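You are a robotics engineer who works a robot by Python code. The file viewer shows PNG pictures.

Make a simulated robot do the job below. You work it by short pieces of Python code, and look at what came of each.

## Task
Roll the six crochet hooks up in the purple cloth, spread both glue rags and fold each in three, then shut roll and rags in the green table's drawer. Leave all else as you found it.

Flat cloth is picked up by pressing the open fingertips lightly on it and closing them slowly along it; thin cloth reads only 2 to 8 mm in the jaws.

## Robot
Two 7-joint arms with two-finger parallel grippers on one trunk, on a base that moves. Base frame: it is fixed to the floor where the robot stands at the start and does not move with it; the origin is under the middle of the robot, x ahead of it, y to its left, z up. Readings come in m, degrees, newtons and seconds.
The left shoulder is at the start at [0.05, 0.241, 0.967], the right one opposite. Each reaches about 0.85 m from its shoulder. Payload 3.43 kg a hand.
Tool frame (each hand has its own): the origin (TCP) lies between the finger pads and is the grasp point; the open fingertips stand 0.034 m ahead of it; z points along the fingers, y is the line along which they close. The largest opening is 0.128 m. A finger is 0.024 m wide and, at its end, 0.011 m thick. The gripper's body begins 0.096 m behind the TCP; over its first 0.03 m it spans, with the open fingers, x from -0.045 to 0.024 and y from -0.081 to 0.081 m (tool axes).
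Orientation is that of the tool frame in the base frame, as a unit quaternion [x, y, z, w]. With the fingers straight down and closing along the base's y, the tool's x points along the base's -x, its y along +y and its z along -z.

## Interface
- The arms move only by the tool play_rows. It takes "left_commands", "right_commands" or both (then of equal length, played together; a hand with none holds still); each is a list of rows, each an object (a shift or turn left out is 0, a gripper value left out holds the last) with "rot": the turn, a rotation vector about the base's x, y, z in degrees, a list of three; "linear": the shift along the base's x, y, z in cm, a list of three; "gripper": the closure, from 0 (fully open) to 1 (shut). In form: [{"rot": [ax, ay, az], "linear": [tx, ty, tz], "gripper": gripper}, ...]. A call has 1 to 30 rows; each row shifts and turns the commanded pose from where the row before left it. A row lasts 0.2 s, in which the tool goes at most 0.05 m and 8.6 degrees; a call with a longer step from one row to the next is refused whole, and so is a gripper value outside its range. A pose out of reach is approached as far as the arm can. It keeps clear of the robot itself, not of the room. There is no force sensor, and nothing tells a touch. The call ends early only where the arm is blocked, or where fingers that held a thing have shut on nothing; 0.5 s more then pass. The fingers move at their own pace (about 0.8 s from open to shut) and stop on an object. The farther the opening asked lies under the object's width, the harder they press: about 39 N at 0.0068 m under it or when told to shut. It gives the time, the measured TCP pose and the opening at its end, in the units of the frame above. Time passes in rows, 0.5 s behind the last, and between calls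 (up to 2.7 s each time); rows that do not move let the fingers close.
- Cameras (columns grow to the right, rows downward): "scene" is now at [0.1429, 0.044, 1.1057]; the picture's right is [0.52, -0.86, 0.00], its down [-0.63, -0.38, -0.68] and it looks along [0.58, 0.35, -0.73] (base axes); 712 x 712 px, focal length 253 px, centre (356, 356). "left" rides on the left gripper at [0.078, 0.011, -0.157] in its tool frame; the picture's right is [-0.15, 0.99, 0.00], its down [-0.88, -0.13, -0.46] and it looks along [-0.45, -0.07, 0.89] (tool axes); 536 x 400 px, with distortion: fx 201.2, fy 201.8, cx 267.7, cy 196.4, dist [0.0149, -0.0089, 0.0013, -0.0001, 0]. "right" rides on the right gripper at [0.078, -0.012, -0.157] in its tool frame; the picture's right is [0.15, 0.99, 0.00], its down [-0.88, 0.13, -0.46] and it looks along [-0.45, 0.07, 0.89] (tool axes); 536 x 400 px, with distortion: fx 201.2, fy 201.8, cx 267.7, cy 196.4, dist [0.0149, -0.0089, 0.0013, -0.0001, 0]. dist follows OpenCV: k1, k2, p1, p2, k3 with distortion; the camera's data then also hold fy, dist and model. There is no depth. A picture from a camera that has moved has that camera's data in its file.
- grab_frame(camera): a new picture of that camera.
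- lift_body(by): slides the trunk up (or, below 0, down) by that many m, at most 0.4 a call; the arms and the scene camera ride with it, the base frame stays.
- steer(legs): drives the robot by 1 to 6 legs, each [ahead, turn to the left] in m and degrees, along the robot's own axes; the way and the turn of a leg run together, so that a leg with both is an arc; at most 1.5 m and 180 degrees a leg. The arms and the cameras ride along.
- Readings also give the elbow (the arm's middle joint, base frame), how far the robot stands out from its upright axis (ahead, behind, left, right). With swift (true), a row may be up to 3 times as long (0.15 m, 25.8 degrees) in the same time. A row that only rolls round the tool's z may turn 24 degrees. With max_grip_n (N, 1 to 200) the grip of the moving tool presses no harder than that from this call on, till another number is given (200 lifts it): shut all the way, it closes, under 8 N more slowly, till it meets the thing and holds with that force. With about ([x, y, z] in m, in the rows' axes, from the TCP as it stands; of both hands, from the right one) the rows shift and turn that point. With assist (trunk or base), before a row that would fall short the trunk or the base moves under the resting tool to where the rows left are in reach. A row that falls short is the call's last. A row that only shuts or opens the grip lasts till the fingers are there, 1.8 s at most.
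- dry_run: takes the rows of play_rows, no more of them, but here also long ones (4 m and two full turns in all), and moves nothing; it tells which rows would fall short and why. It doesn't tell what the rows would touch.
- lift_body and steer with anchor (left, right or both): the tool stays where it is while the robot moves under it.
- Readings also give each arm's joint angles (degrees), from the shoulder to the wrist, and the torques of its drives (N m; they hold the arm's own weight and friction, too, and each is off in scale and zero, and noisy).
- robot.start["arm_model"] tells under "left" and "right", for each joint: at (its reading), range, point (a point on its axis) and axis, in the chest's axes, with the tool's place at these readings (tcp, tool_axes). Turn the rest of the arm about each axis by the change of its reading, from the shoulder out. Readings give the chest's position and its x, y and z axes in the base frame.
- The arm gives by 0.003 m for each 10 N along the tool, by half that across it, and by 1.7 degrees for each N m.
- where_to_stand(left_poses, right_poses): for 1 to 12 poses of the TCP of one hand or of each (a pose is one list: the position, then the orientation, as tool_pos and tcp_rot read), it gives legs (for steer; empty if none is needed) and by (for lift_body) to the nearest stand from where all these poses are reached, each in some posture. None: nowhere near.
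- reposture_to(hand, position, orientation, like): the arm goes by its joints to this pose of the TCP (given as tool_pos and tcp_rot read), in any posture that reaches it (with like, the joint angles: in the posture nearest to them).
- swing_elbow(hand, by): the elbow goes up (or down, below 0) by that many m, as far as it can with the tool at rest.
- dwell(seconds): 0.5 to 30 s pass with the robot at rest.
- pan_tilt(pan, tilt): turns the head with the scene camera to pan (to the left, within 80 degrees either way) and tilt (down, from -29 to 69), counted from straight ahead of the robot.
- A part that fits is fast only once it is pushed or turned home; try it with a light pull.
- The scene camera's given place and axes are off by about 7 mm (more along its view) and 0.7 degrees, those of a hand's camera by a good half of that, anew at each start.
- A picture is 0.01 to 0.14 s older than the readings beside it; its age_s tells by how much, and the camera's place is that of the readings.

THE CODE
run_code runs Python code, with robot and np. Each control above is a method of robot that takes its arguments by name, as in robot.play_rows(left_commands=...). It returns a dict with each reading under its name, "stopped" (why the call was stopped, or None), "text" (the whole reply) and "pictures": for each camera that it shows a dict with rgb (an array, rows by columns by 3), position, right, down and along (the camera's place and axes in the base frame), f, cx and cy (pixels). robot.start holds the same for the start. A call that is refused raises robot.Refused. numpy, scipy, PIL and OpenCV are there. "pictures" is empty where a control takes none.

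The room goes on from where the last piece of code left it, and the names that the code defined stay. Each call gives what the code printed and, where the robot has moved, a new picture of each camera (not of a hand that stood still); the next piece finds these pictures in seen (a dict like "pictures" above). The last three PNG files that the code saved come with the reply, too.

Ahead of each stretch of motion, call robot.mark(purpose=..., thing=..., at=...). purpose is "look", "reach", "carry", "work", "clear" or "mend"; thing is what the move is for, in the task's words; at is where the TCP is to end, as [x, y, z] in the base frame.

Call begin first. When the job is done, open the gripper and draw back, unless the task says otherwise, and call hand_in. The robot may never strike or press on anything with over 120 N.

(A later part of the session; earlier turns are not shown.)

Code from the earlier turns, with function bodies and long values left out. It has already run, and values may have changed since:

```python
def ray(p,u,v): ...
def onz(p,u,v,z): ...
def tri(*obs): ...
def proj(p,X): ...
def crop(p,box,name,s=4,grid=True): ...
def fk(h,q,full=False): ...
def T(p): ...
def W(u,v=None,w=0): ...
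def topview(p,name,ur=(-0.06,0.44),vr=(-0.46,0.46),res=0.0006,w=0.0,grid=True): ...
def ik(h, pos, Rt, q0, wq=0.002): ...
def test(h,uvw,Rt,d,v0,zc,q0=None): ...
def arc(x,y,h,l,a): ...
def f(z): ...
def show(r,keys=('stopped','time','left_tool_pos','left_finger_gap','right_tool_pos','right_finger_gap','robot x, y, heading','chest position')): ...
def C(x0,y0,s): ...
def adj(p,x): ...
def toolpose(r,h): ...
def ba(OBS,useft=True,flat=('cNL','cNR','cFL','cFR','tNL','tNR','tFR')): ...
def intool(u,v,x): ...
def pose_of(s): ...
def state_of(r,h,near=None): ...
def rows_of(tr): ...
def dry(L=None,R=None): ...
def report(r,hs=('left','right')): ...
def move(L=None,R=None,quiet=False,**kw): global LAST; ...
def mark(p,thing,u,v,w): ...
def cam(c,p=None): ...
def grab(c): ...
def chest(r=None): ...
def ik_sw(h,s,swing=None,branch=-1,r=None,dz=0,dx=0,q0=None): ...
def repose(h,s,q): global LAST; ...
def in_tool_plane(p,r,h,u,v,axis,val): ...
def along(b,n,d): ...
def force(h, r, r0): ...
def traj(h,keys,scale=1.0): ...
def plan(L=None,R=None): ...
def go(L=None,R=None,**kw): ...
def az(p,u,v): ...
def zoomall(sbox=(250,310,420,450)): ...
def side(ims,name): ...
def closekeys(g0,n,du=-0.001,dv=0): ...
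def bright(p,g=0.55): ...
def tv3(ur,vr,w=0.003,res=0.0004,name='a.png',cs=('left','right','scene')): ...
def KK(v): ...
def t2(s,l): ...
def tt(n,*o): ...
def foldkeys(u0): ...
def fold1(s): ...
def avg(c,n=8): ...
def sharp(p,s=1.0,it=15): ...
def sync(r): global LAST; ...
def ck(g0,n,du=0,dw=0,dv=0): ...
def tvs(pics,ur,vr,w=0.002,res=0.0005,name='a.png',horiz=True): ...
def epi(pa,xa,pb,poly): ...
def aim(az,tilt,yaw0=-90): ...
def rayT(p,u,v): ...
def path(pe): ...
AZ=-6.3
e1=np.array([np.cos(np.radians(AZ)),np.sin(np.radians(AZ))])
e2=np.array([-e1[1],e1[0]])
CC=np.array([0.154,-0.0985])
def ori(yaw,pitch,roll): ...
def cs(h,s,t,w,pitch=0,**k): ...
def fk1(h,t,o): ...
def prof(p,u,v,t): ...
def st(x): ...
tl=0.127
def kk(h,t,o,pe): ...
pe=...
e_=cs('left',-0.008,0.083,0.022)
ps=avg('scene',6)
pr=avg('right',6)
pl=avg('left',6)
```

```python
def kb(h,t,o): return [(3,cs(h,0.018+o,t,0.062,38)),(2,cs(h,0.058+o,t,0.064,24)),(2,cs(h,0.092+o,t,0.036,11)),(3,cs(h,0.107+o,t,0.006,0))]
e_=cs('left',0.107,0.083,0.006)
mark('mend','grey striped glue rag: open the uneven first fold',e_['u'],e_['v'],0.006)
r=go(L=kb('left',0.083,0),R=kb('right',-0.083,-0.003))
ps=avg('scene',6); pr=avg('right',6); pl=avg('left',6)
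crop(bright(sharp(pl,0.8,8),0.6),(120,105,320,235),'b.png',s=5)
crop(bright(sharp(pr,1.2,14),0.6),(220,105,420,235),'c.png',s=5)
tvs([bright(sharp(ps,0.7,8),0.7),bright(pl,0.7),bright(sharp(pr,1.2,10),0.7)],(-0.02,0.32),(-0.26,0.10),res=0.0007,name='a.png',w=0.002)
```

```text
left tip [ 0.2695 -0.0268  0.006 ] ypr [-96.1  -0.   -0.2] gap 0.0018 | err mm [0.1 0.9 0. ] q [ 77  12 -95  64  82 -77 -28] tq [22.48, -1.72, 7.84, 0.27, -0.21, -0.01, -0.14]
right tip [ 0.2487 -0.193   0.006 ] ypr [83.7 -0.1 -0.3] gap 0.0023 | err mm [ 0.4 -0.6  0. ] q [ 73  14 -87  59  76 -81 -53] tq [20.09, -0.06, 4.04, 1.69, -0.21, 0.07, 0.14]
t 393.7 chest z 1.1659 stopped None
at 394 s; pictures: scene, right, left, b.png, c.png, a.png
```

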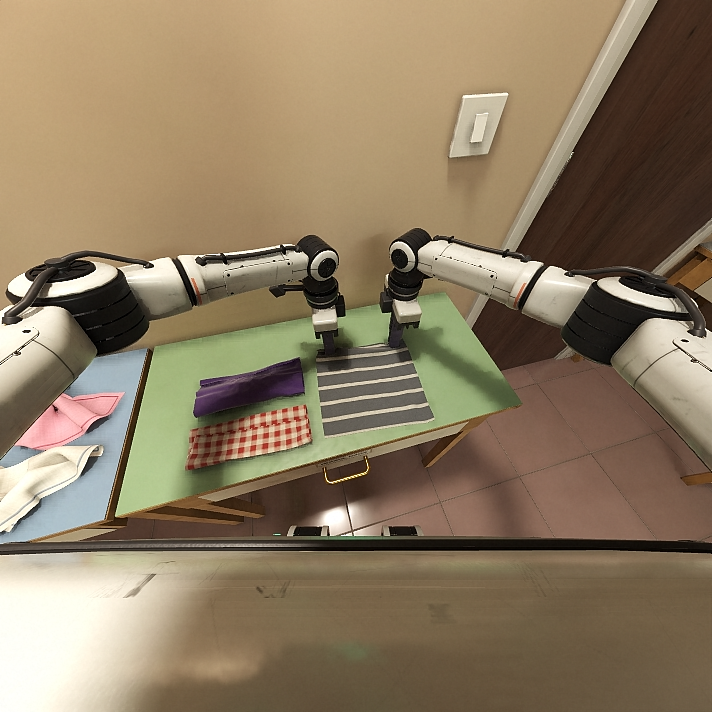

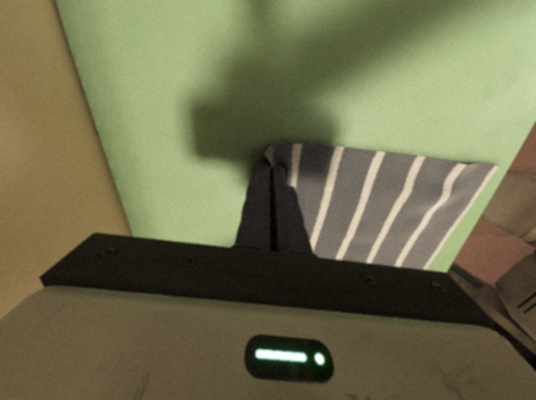

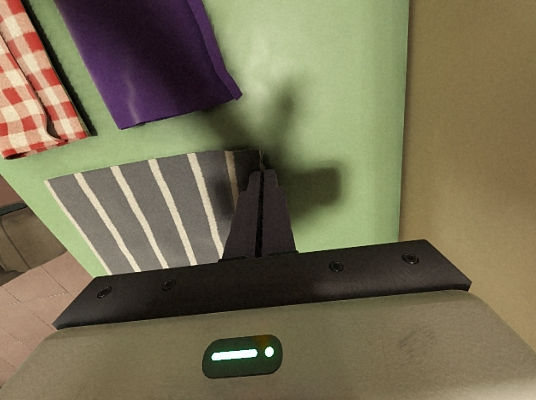

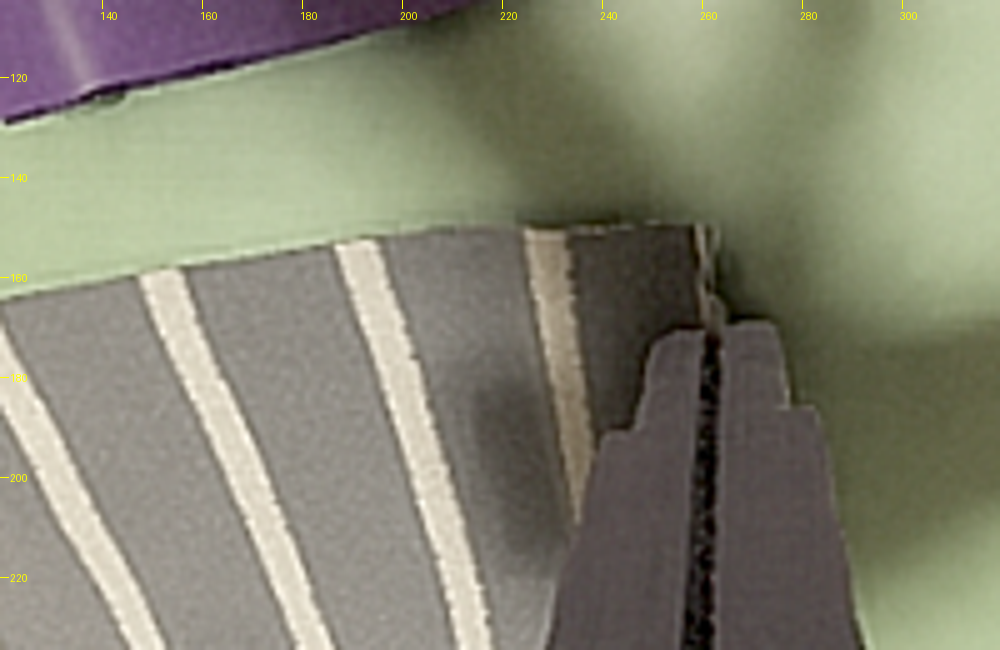

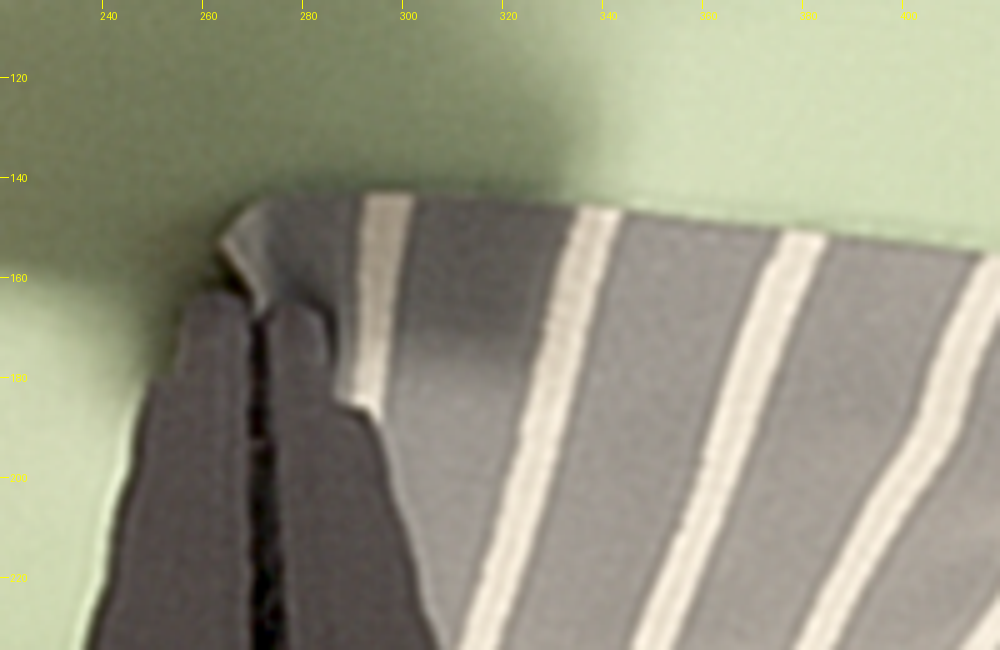

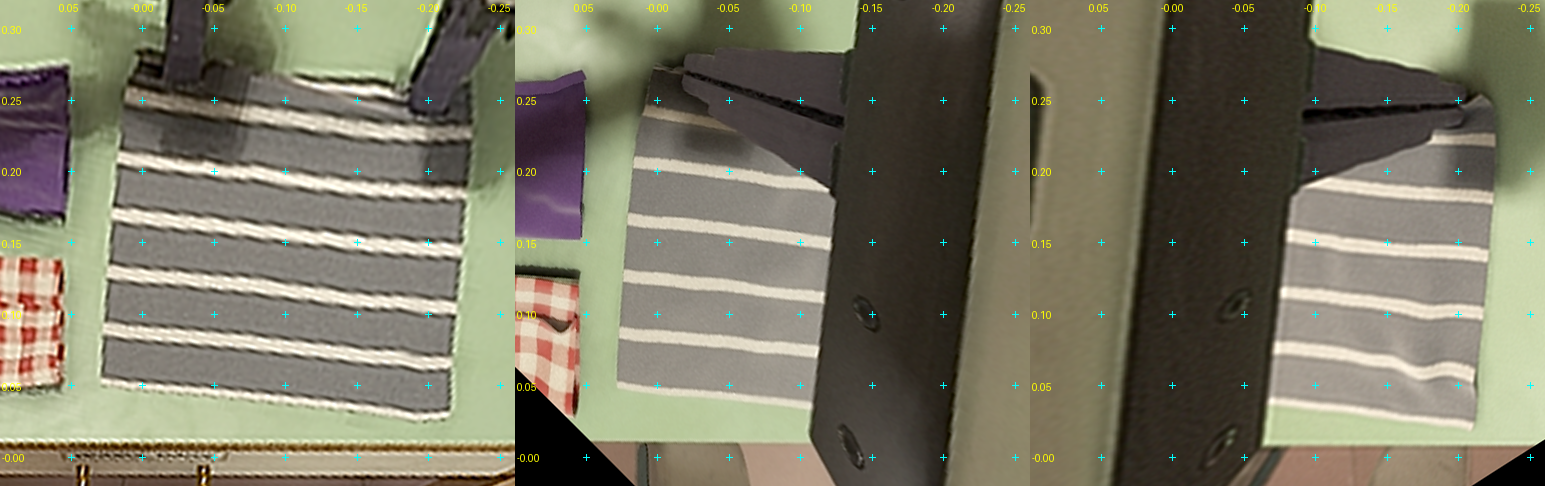

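```python
def fk1(h,t,o):
    return [(2,cs(h,0.094+o,t,0.024,8)),(2,cs(h,0.072+o,t,0.040,18)),(2,cs(h,0.046+o,t,0.045,30)),(2,cs(h,0.022+o,t,0.036,41)),(3,cs(h,0.006+o,t,0.015,48))]
e_=cs('left',0.008,0.083,0.015)
mark('work','grey striped glue rag: fold the far third over',e_['u'],e_['v'],0.015)
r=go(L=fk1('left',0.083,0.002),R=fk1('right',-0.083,-0.002))
ps=avg('scene',6); pr=avg('right',6); pl=avg('left',6)
crop(bright(sharp(pl,0.8,8),0.6),(120,105,320,235),'b.png',s=5)
crop(bright(sharp(pr,1.2,14),0.6),(220,105,420,235),'c.png',s=5)
tvs([bright(sharp(ps,0.7,8),0.7),bright(pl,0.7),bright(sharp(pr,1.2,10),0.7)],(-0.02,0.32),(-0.26,0.10),res=0.0007,name='a.png',w=0.004)
```

```text
left tip [ 0.1711 -0.0168  0.0154] ypr [-99.7  47.7  -7.5] gap 0.0018 | err mm [0.1 0.1 0.4] q [  73   10 -121  114   20  -97   39] tq [15.0, -1.07, 7.23, 2.5, -0.69, -0.87, -0.1]
right tip [ 0.1492 -0.1821  0.0153] ypr [80.4 47.7 -7.1] gap 0.0023 | err mm [ 0.3 -0.6  0.3] q [  58   42 -104  124   -1  -75    5] tq [11.1, 1.35, 3.98, 3.81, -0.68, -0.05, 0.03]
t 396.5 chest z 1.1659 stopped None
at 397 s; pictures: scene, right, left, b.png, c.png, a.png
```

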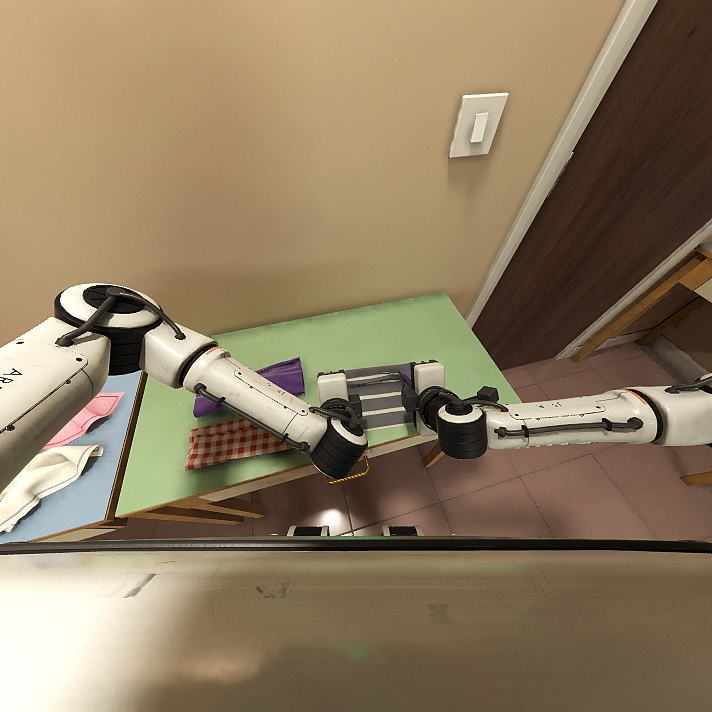

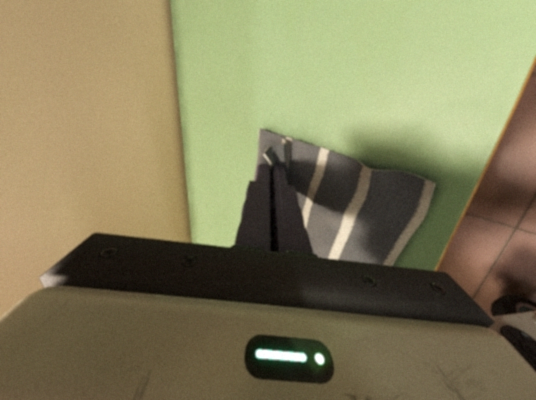

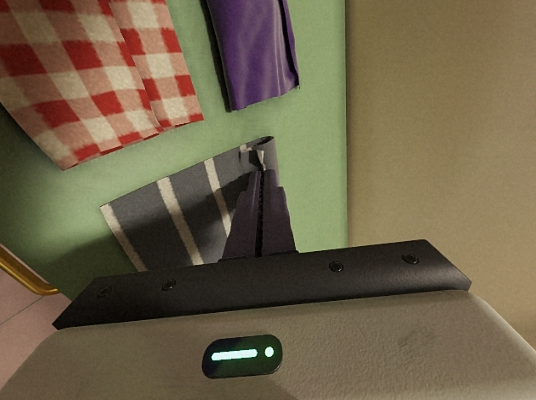

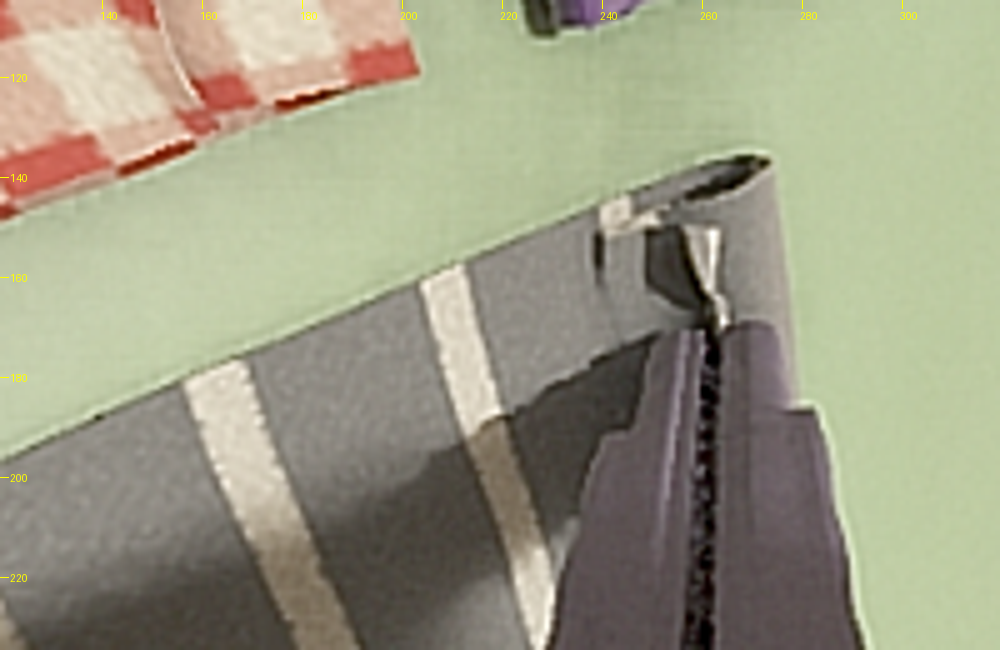

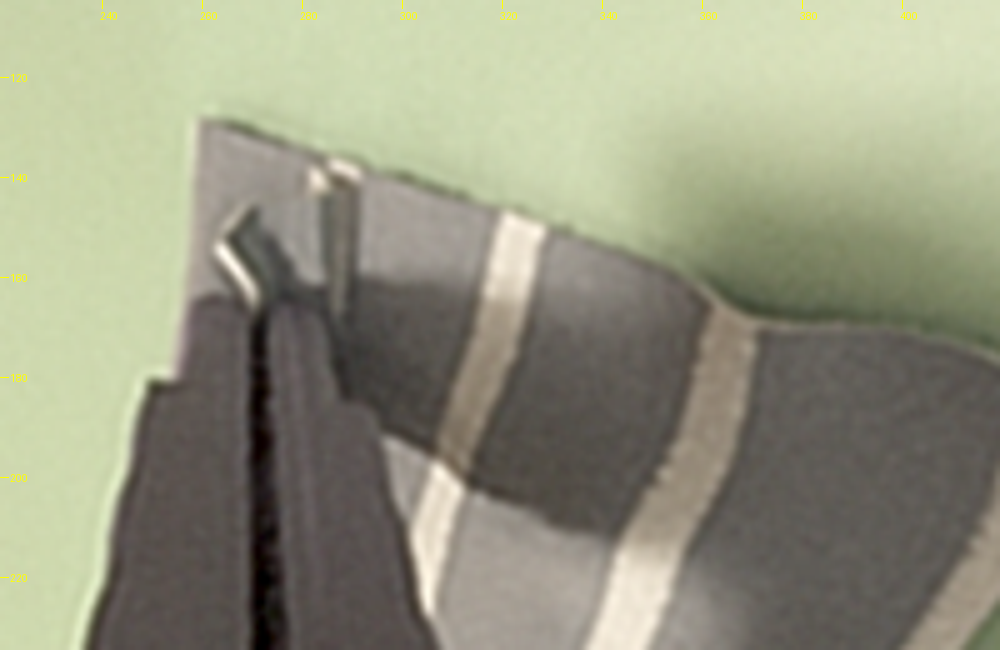

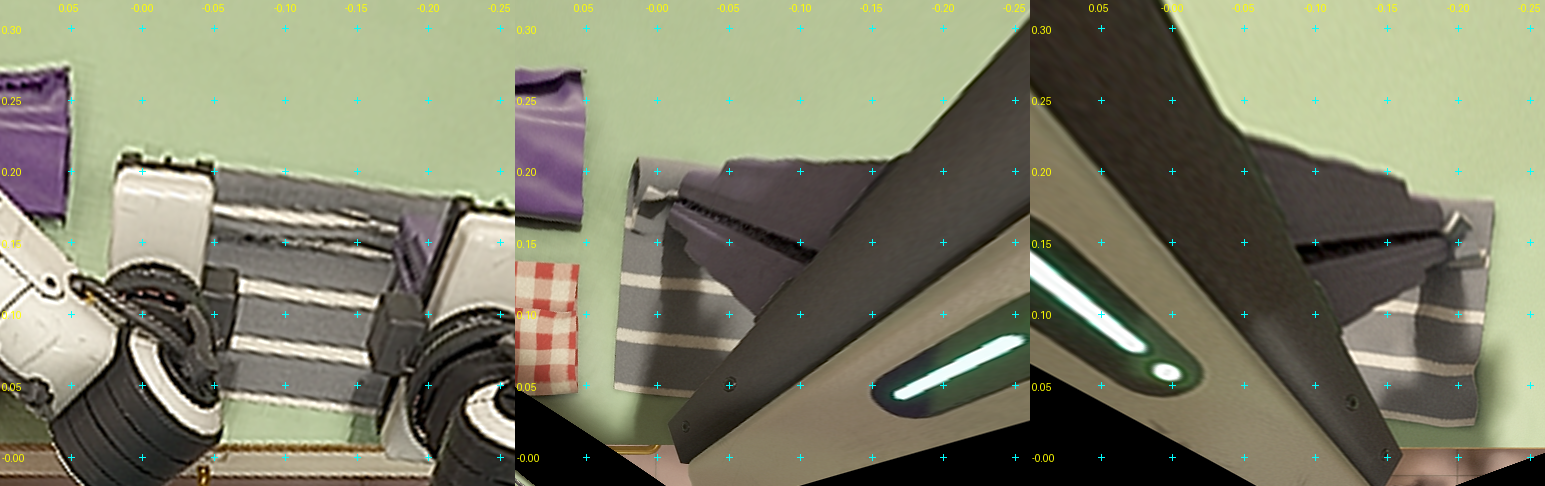

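```python
def kr(h,t,o): return [(3,cs(h,0.002+o,t,0.022,42,gap=0.02)),(1,{}),(3,cs(h,-0.016+o,t,0.040,24)),(3,cs(h,-0.010+o,t,0.05,0))]
e_=cs('left',-0.008,0.083,0.05)
mark('clear','grey striped glue rag',e_['u'],e_['v'],0.05)
r=go(L=kr('left',0.083,0.002),R=kr('right',-0.083,-0.002),max_grip_n=200)
ps=avg('scene',6); pr=avg('right',6); pl=avg('left',6)
crop(bright(sharp(pl,0.8,8),0.6),(160,105,360,235),'b.png',s=5)
crop(bright(sharp(pr,1.2,14),0.6),(180,105,380,235),'c.png',s=5)
tvs([bright(sharp(ps,0.7,8),0.7),bright(pl,0.7),bright(sharp(pr,1.2,10),0.7)],(-0.02,0.28),(-0.26,0.10),res=0.0007,name='a.png',w=0.004)
```

```text
left tip [ 0.1555 -0.0144  0.0499] ypr [-96.1  -0.1   0.1] gap 0.0198 | err mm [ 0.4  0.7 -0.1] q [ 80  21 -96  97  80 -82  -4] tq [19.22, -0.65, 8.94, 1.02, -0.22, 0.02, -0.07]
right tip [ 0.1334 -0.1806  0.0507] ypr [83.6 -0.2  0. ] gap 0.0198 | err mm [ 0.4 -0.9  0.7] q [ 76  31 -89  99  77 -86 -31] tq [15.78, 1.07, 5.06, 1.86, -0.17, 0.14, 0.17]
t 399.4 chest z 1.1662 stopped None
at 399 s; pictures: scene, right, left, b.png, c.png, a.png
```

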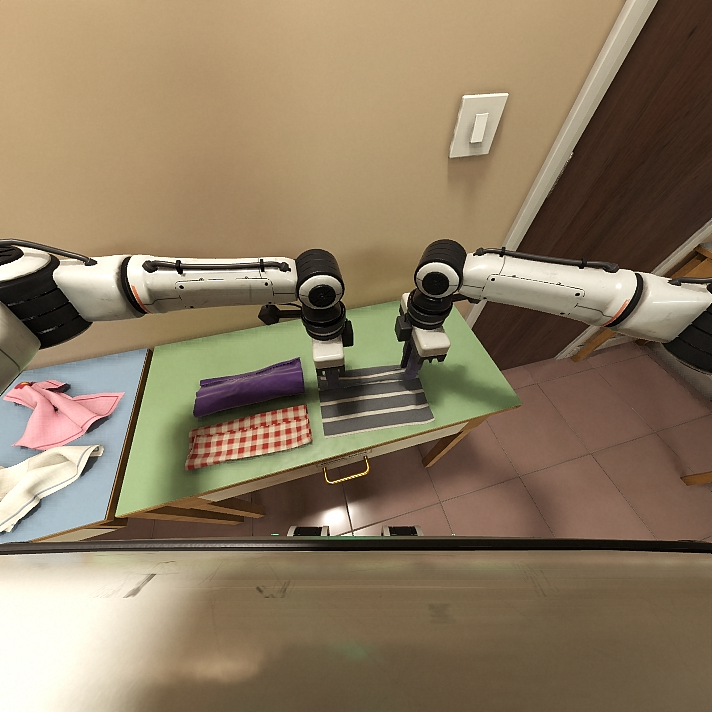

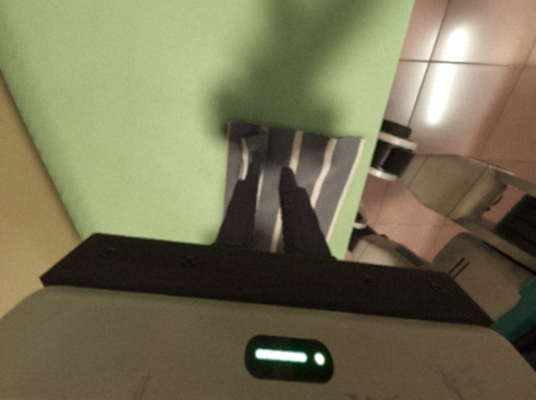

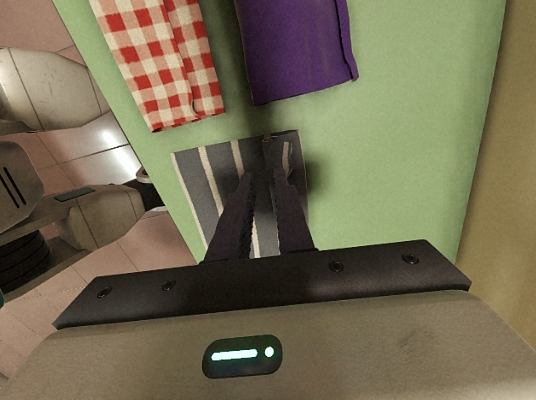

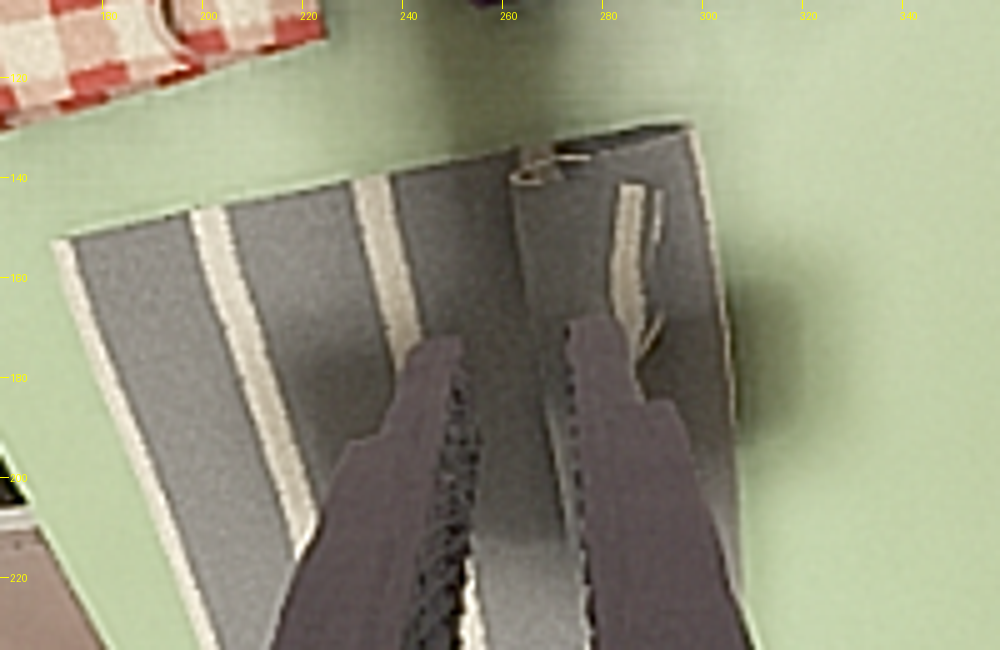

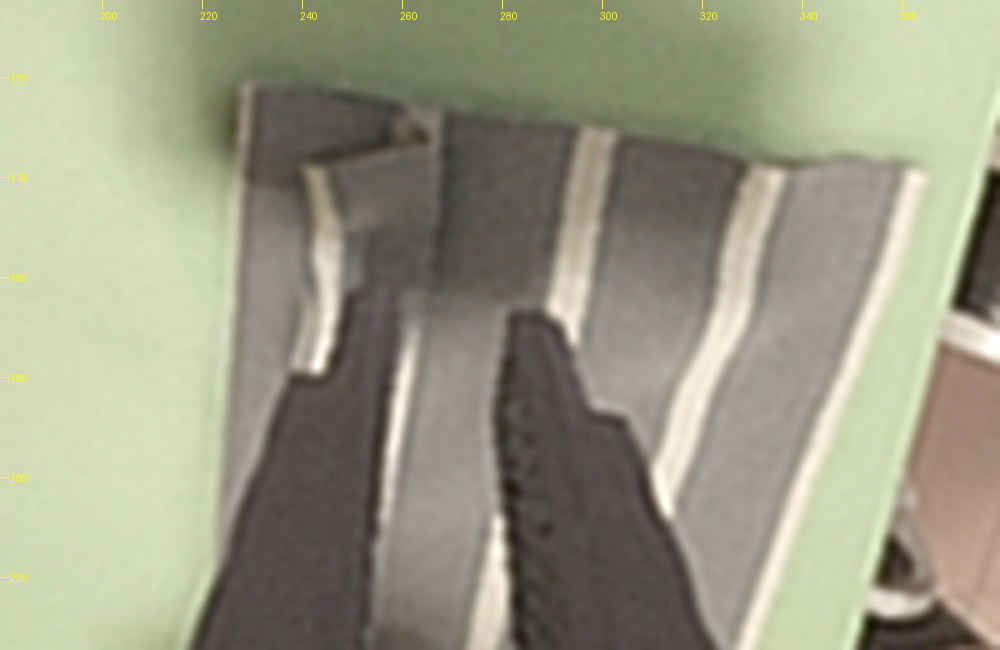

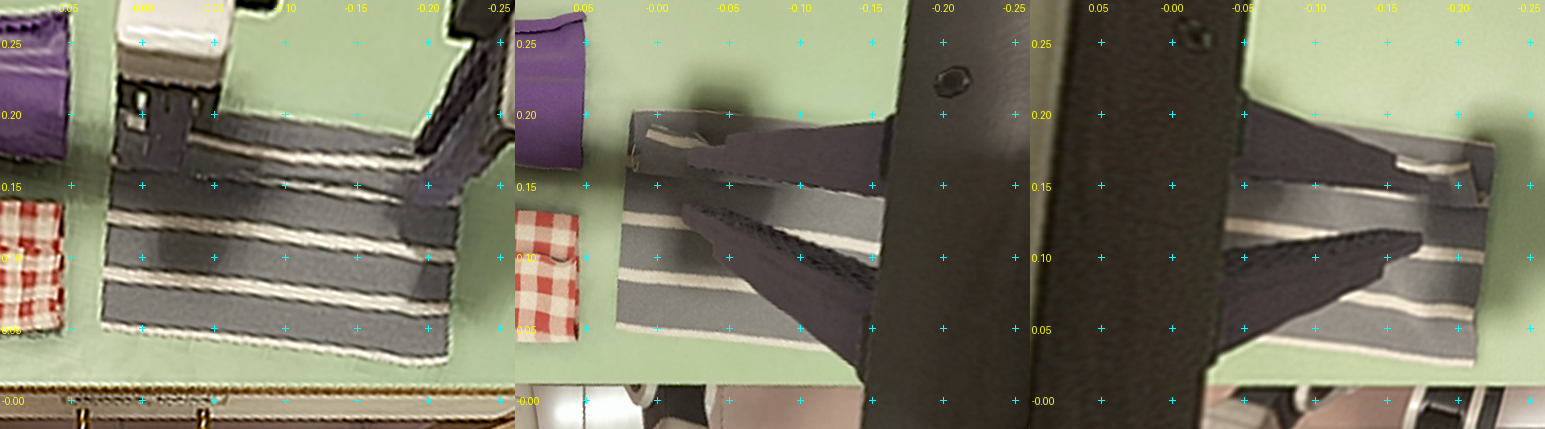

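```python
print('R corner',prof(pr,240,138,-0.1215),'R base',st(T(onz(pr,267,133,0.754))),'R apex',st(T(onz(pr,228,122,0.753))))
print('L corner',prof(pl,292,142,0.120),'L base',st(T(onz(pl,262,140,0.756))),'L apex',st(T(onz(pl,298,130,0.754))))
def ksw(h,t,o):
    K=[(4,cs(h,0.046+o,t,0.046,-2,gap=0.0)),(3,cs(h,0.044+o,t,0.018,-2)),(3,cs(h,0.027+o,t,0.009,-2)),(2,cs(h,0.026+o,t,0.0007,-2)),(1,{})]
    for g in np.linspace(0,0.06,7)[1:]: K.append((1,cs(h,0.026+o-g/2,t,0.0007+g/2*0.035,-2,gap=g)))
    return K+[(2,{}),(3,cs(h,-0.010+o,t,0.045,0))]
e_=cs('left',-0.004,0.072,0.002)
mark('work','grey striped glue rag: smooth the first flap',e_['u'],e_['v'],0.002)
r=go(L=ksw('left',0.072,0.0),R=ksw('right',-0.072,0.0))
ps=avg('scene',6); pr=avg('right',6); pl=avg('left',6)
crop(bright(sharp(pl,0.8,8),0.6),(160,105,360,235),'b.png',s=5)
crop(bright(sharp(pr,1.2,14),0.6),(180,105,380,235),'c.png',s=5)
tvs([bright(sharp(ps,0.7,8),0.7),bright(pl,0.7),bright(sharp(pr,1.2,10),0.7)],(-0.02,0.28),(-0.26,0.10),res=0.0007,name='a.png',w=0.004)
```

```text
R corner [0.0177 0.0708] R base [-0.0051 -0.1164] R apex [ 0.0395 -0.122 ]
L corner [0.0231 0.0578] L base [-0.006   0.1155] L apex [0.0362 0.1202]
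left tip [ 0.1527 -0.0259  0.0454] ypr [-96.1   0.4   0.1] gap 0.0601 | err mm [ 0.8 -0.   0.4] q [ 80  19 -96  96  79 -82  -3] tq [18.86, -1.4, 8.77, 0.3, -0.09, -0.14, -0.14]
right tip [ 0.1364 -0.1698  0.0449] ypr [83.5 -0.1 -0.2] gap 0.0595 | err mm [ 0.2 -0.8 -0.1] q [ 76  29 -90  97  77 -85 -30] tq [16.73, -0.19, 5.22, 1.29, -0.04, 0.01, 0.14]
t 404.7 chest z 1.1664 stopped None
at 405 s; pictures: scene, right, left, b.png, c.png, a.png
```

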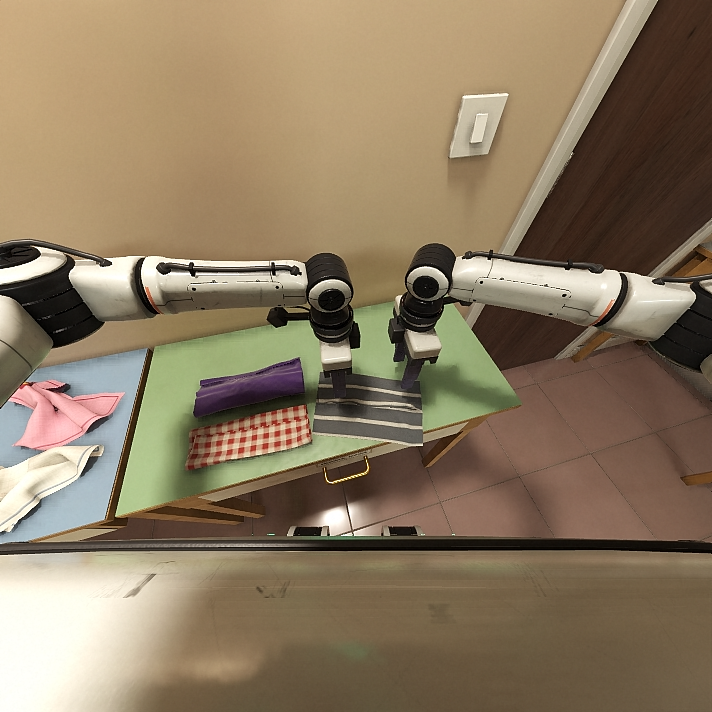

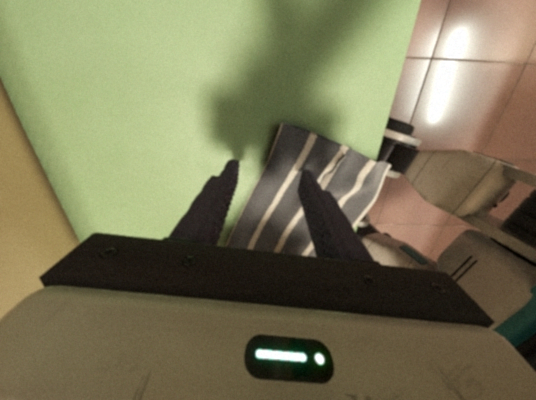

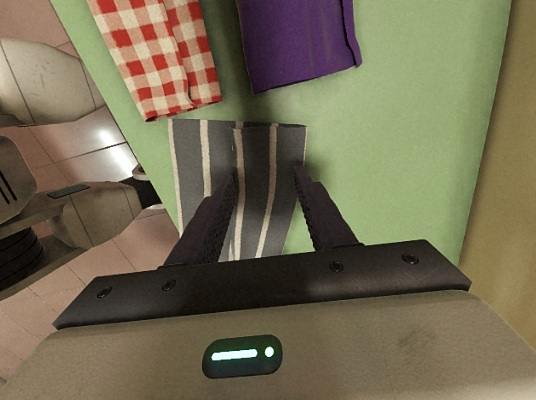

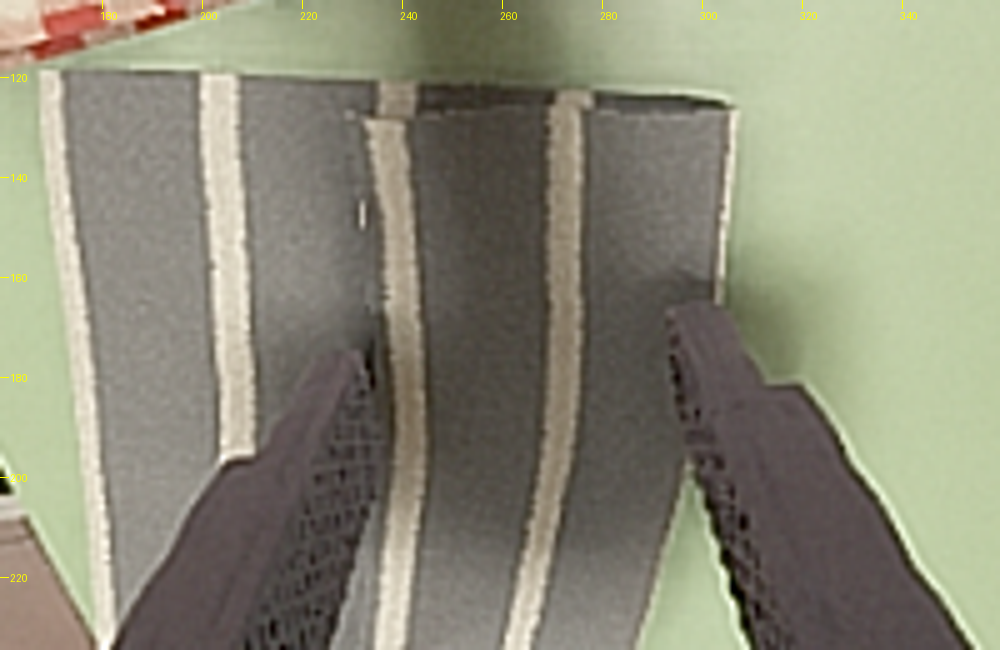

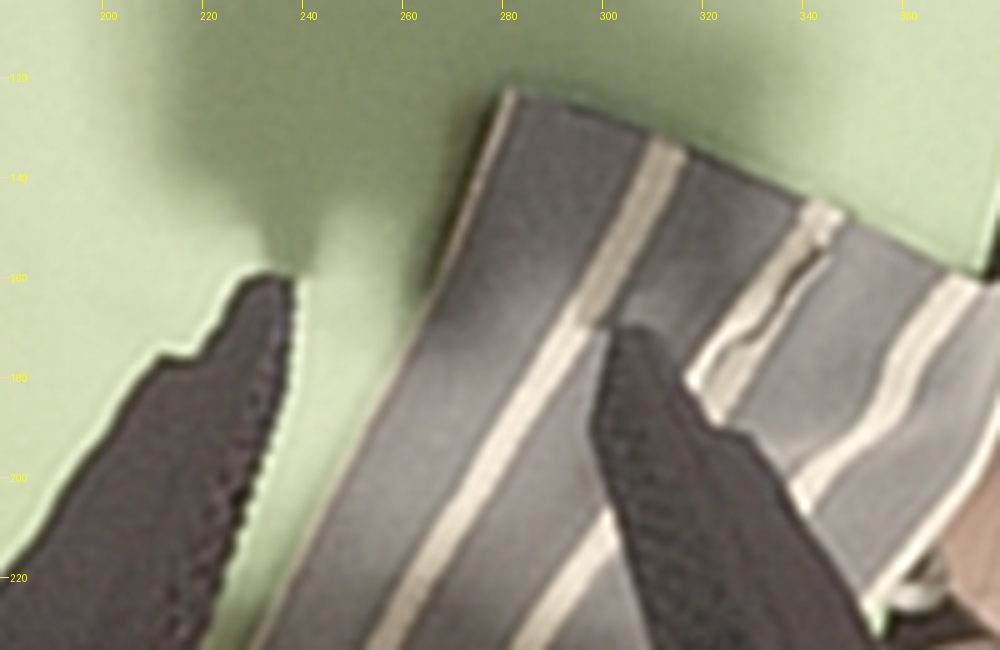

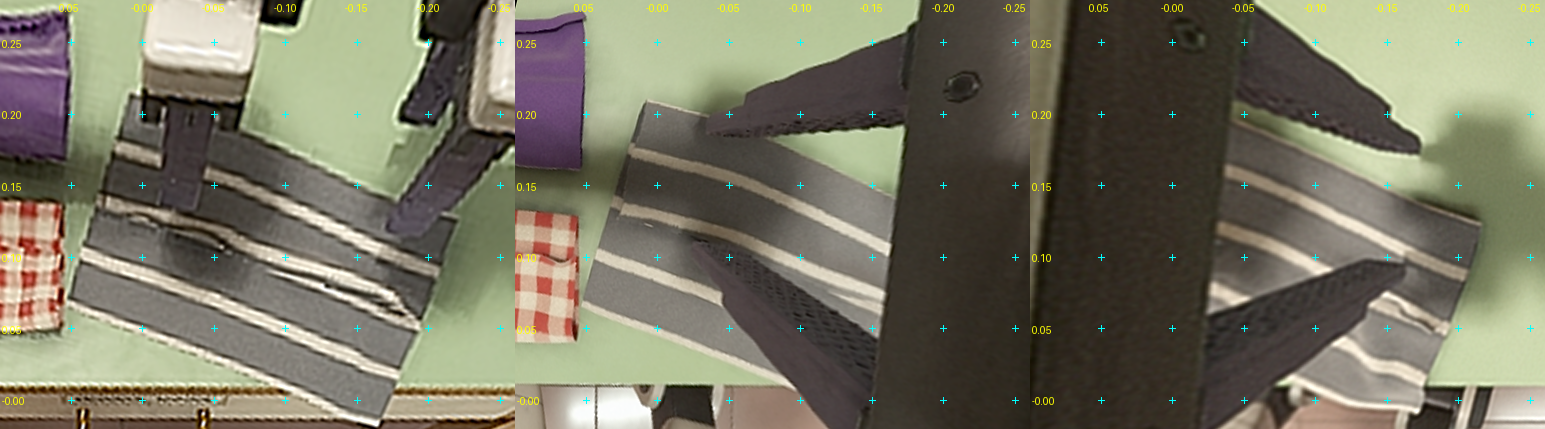

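```python
def setframe(c,az):
    global AZ,e1,e2,CC
    AZ=az;e1=np.array([np.cos(np.radians(AZ)),np.sin(np.radians(AZ))]);e2=np.array([-e1[1],e1[0]]);CC=np.array(c,float)
KL=[];KR=[]
setframe((0.129,-0.092),-20)
for K,h,t in[(KL,'left',0.076),(KR,'right',-0.076)]: K+=[(5,cs(h,0.002,t,0.018,gap=0.022)),(3,cs(h,0.002,t,0.001)),(1,{})]
setframe((0.143,-0.096),-12)
for K,h,t in[(KL,'left',0.076),(KR,'right',-0.076)]: K+=[(3,cs(h,0.002,t,0.001))]
setframe((0.157,-0.100),-4)
for K,h,t in[(KL,'left',0.076),(KR,'right',-0.076)]: K+=[(3,cs(h,0.002,t,0.001)),(1,{}),(2,cs(h,-0.004,t,0.025)),(4,cs(h,-0.096,t*0.083/0.076,0.022))]
mark('mend','grey striped glue rag: slide it back onto the table',0.165,-0.025,0.001)
r=go(L=KL,R=KR)
ps=avg('scene',6); pr=avg('right',6); pl=avg('left',6)
crop(bright(sharp(pl,0.8,8),0.6),(220,105,460,235),'b.png',s=5)
crop(bright(sharp(pr,1.2,14),0.6),(80,105,320,235),'c.png',s=5)
tvs([bright(sharp(ps,0.7,8),0.7),bright(pl,0.7),bright(sharp(pr,1.2,10),0.7)],(-0.02,0.24),(-0.26,0.10),res=0.0007,name='a.png',w=0.002)
```

```text
left tip [ 0.0671 -0.0104  0.022 ] ypr [-94.1   0.1   0.1] gap 0.0224 | err mm [0.1 0.1 0. ] q [  77   19 -100  111   73  -81   15] tq [16.15, -1.42, 8.66, 1.2, -0.07, -0.2, -0.1]
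right tip [ 0.0554 -0.1767  0.0219] ypr [85.7  0.1  0.1] gap 0.0216 | err mm [-0.  -0.6 -0.1] q [ 72  39 -94 115  71 -82 -23] tq [13.75, 0.6, 4.77, 1.68, -0.04, 0.03, 0.06]
t 409.7 chest z 1.1667 stopped None
at 410 s; pictures: scene, right, left, b.png, c.png, a.png
```

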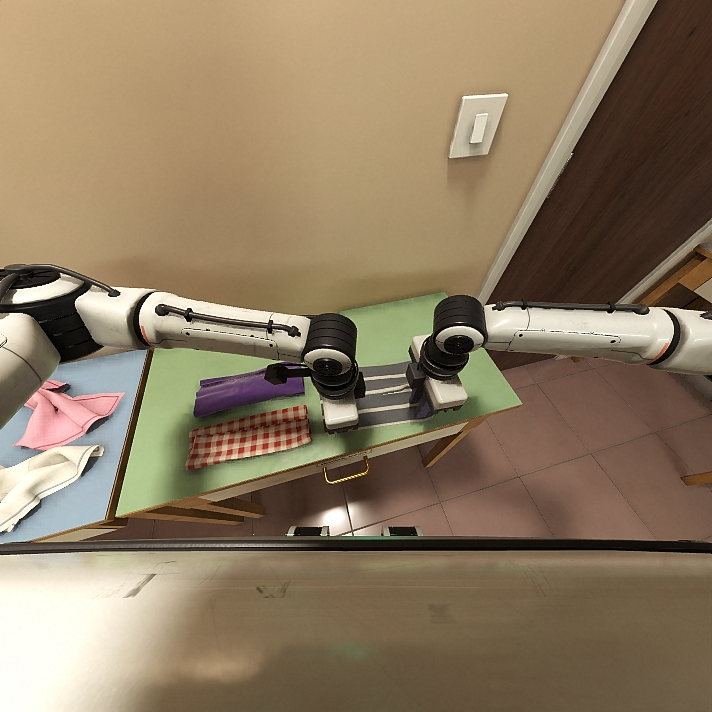

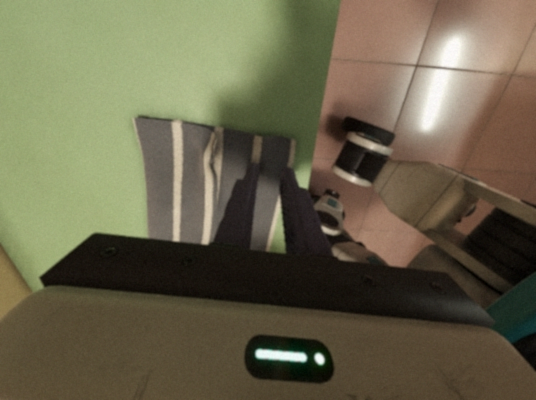

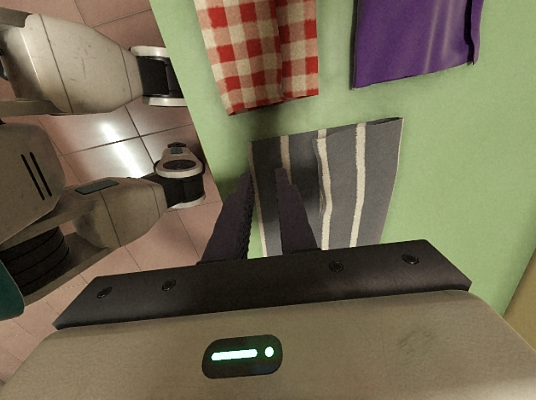

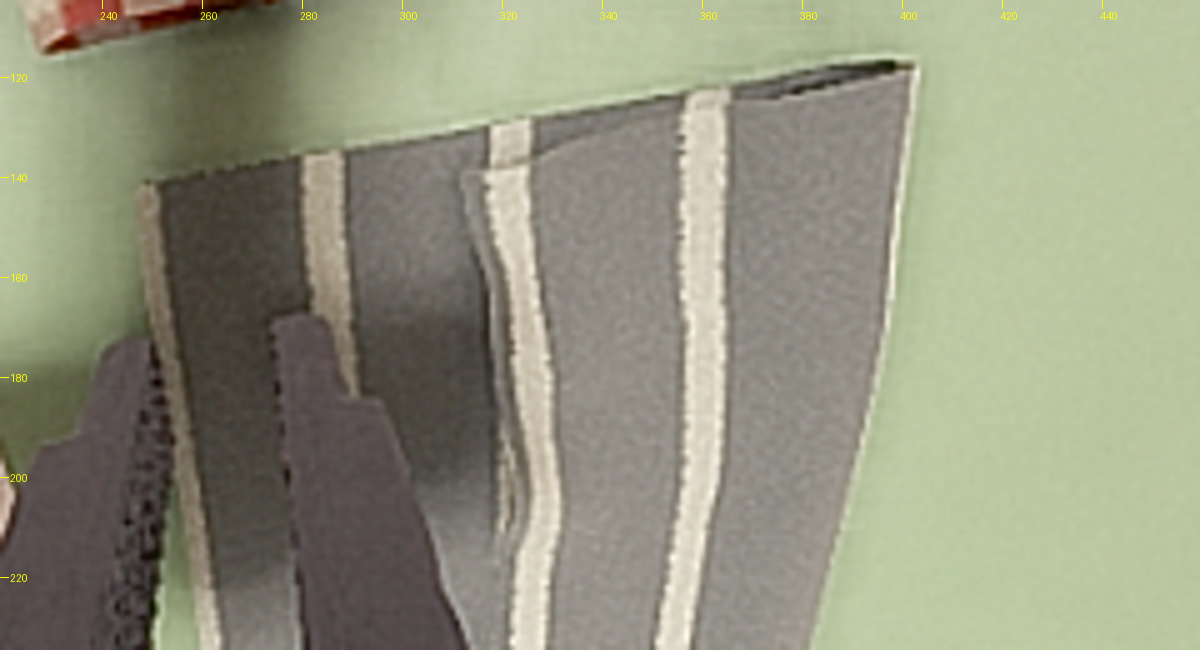

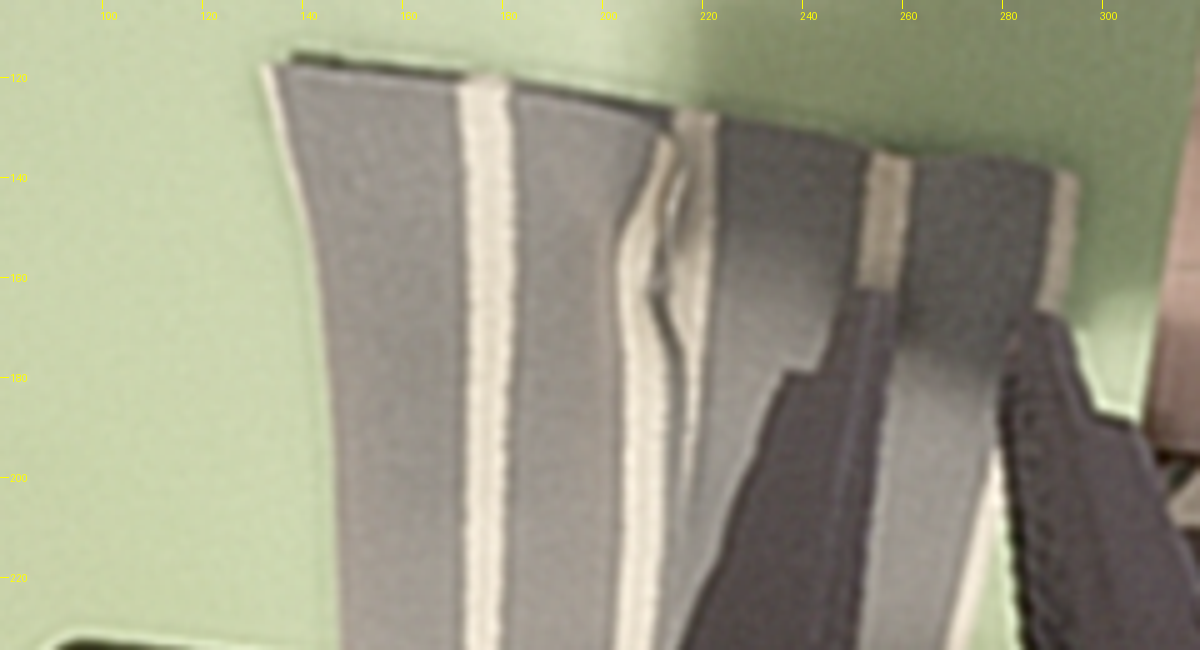

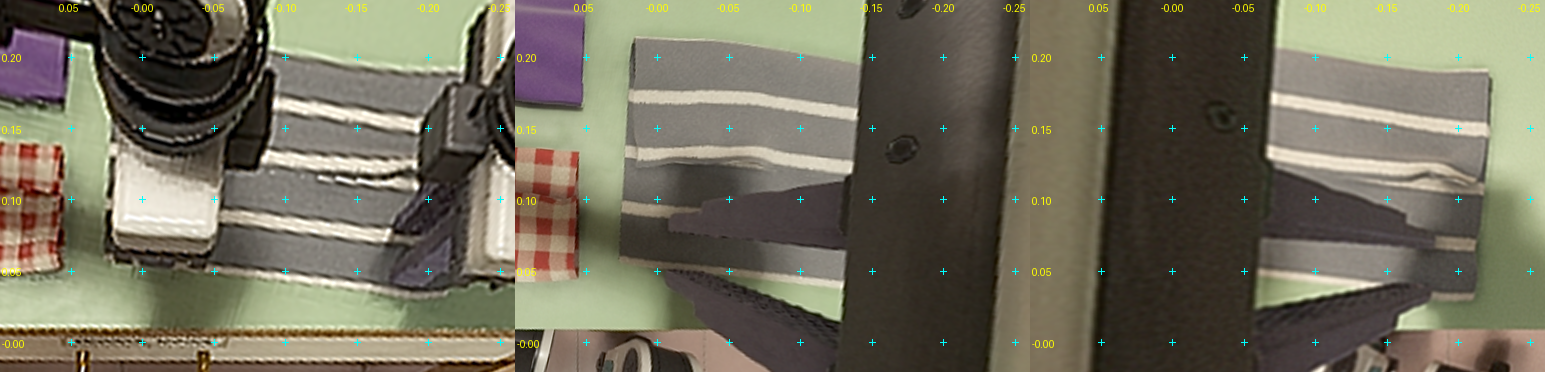

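```python
setframe((0.0435,-0.0925),-5.8)
print(cs('left',0.0095,0.083,0),cs('right',0.0095,-0.083,0))
g=ck(0.022,6,0.0014*e1[0],0,0.0014*e1[1])
KL=[(2,cs('left',0.0100,0.083,0.012)),(3,cs('left',0.0100,0.083,-0.0007)),(1,{})]+g
KR=[(2,cs('right',0.0085,-0.083,0.012)),(3,cs('right',0.0085,-0.083,-0.0007)),(1,{})]+g
mark('reach','grey striped glue rag: near edge',0.062,-0.011,0.0)
r=go(L=KL,R=KR,max_grip_n=15)
ps=avg('scene',4); pr=avg('right',4); pl=avg('left',4)
crop(bright(sharp(pl,0.8,8),0.6),(220,105,460,235),'b.png',s=5)
crop(bright(sharp(pr,1.2,14),0.6),(80,105,320,235),'c.png',s=5)
tvs([bright(sharp(ps,0.7,8),0.7),bright(pl,0.7),bright(sharp(pr,1.2,10),0.7)],(-0.02,0.24),(-0.26,0.10),res=0.0007,name='a.png',w=0.002)
```

```text
{'u': np.float64(0.061339039400058026), 'v': np.float64(-0.010884935990448569), 'w': 0, 'yaw': np.float64(-95.8), 'pitch': np.float64(-0.0), 'roll': np.float64(-0.0)} {'u': np.float64(0.04456369406768894), 'v': np.float64(-0.1760351336560274), 'w': 0, 'yaw': np.float64(84.19999999999999), 'pitch': np.float64(-0.0), 'roll': np.float64(-0.0)}
left tip [ 0.0695 -0.0122  0.0014] ypr [-96.    0.2  -0.3] gap 0.0023 | err mm [-0.7 -0.5  2.1] q [  75   19 -102  108   70  -79   12] tq [15.5, -0.5, 6.35, 0.6, -0.43, -0.53, -0.03]
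right tip [ 0.0522 -0.1762  0.0016] ypr [84.5  0.1  0.3] gap 0.0018 | err mm [0.3 0.6 2.3] q [ 70  39 -95 114  68 -80 -22] tq [12.8, 1.89, 3.79, 1.33, -0.49, -0.01, 0.11]
t 412.7 chest z 1.1666 stopped None
at 413 s; pictures: scene, right, left, b.png, c.png, a.png
```

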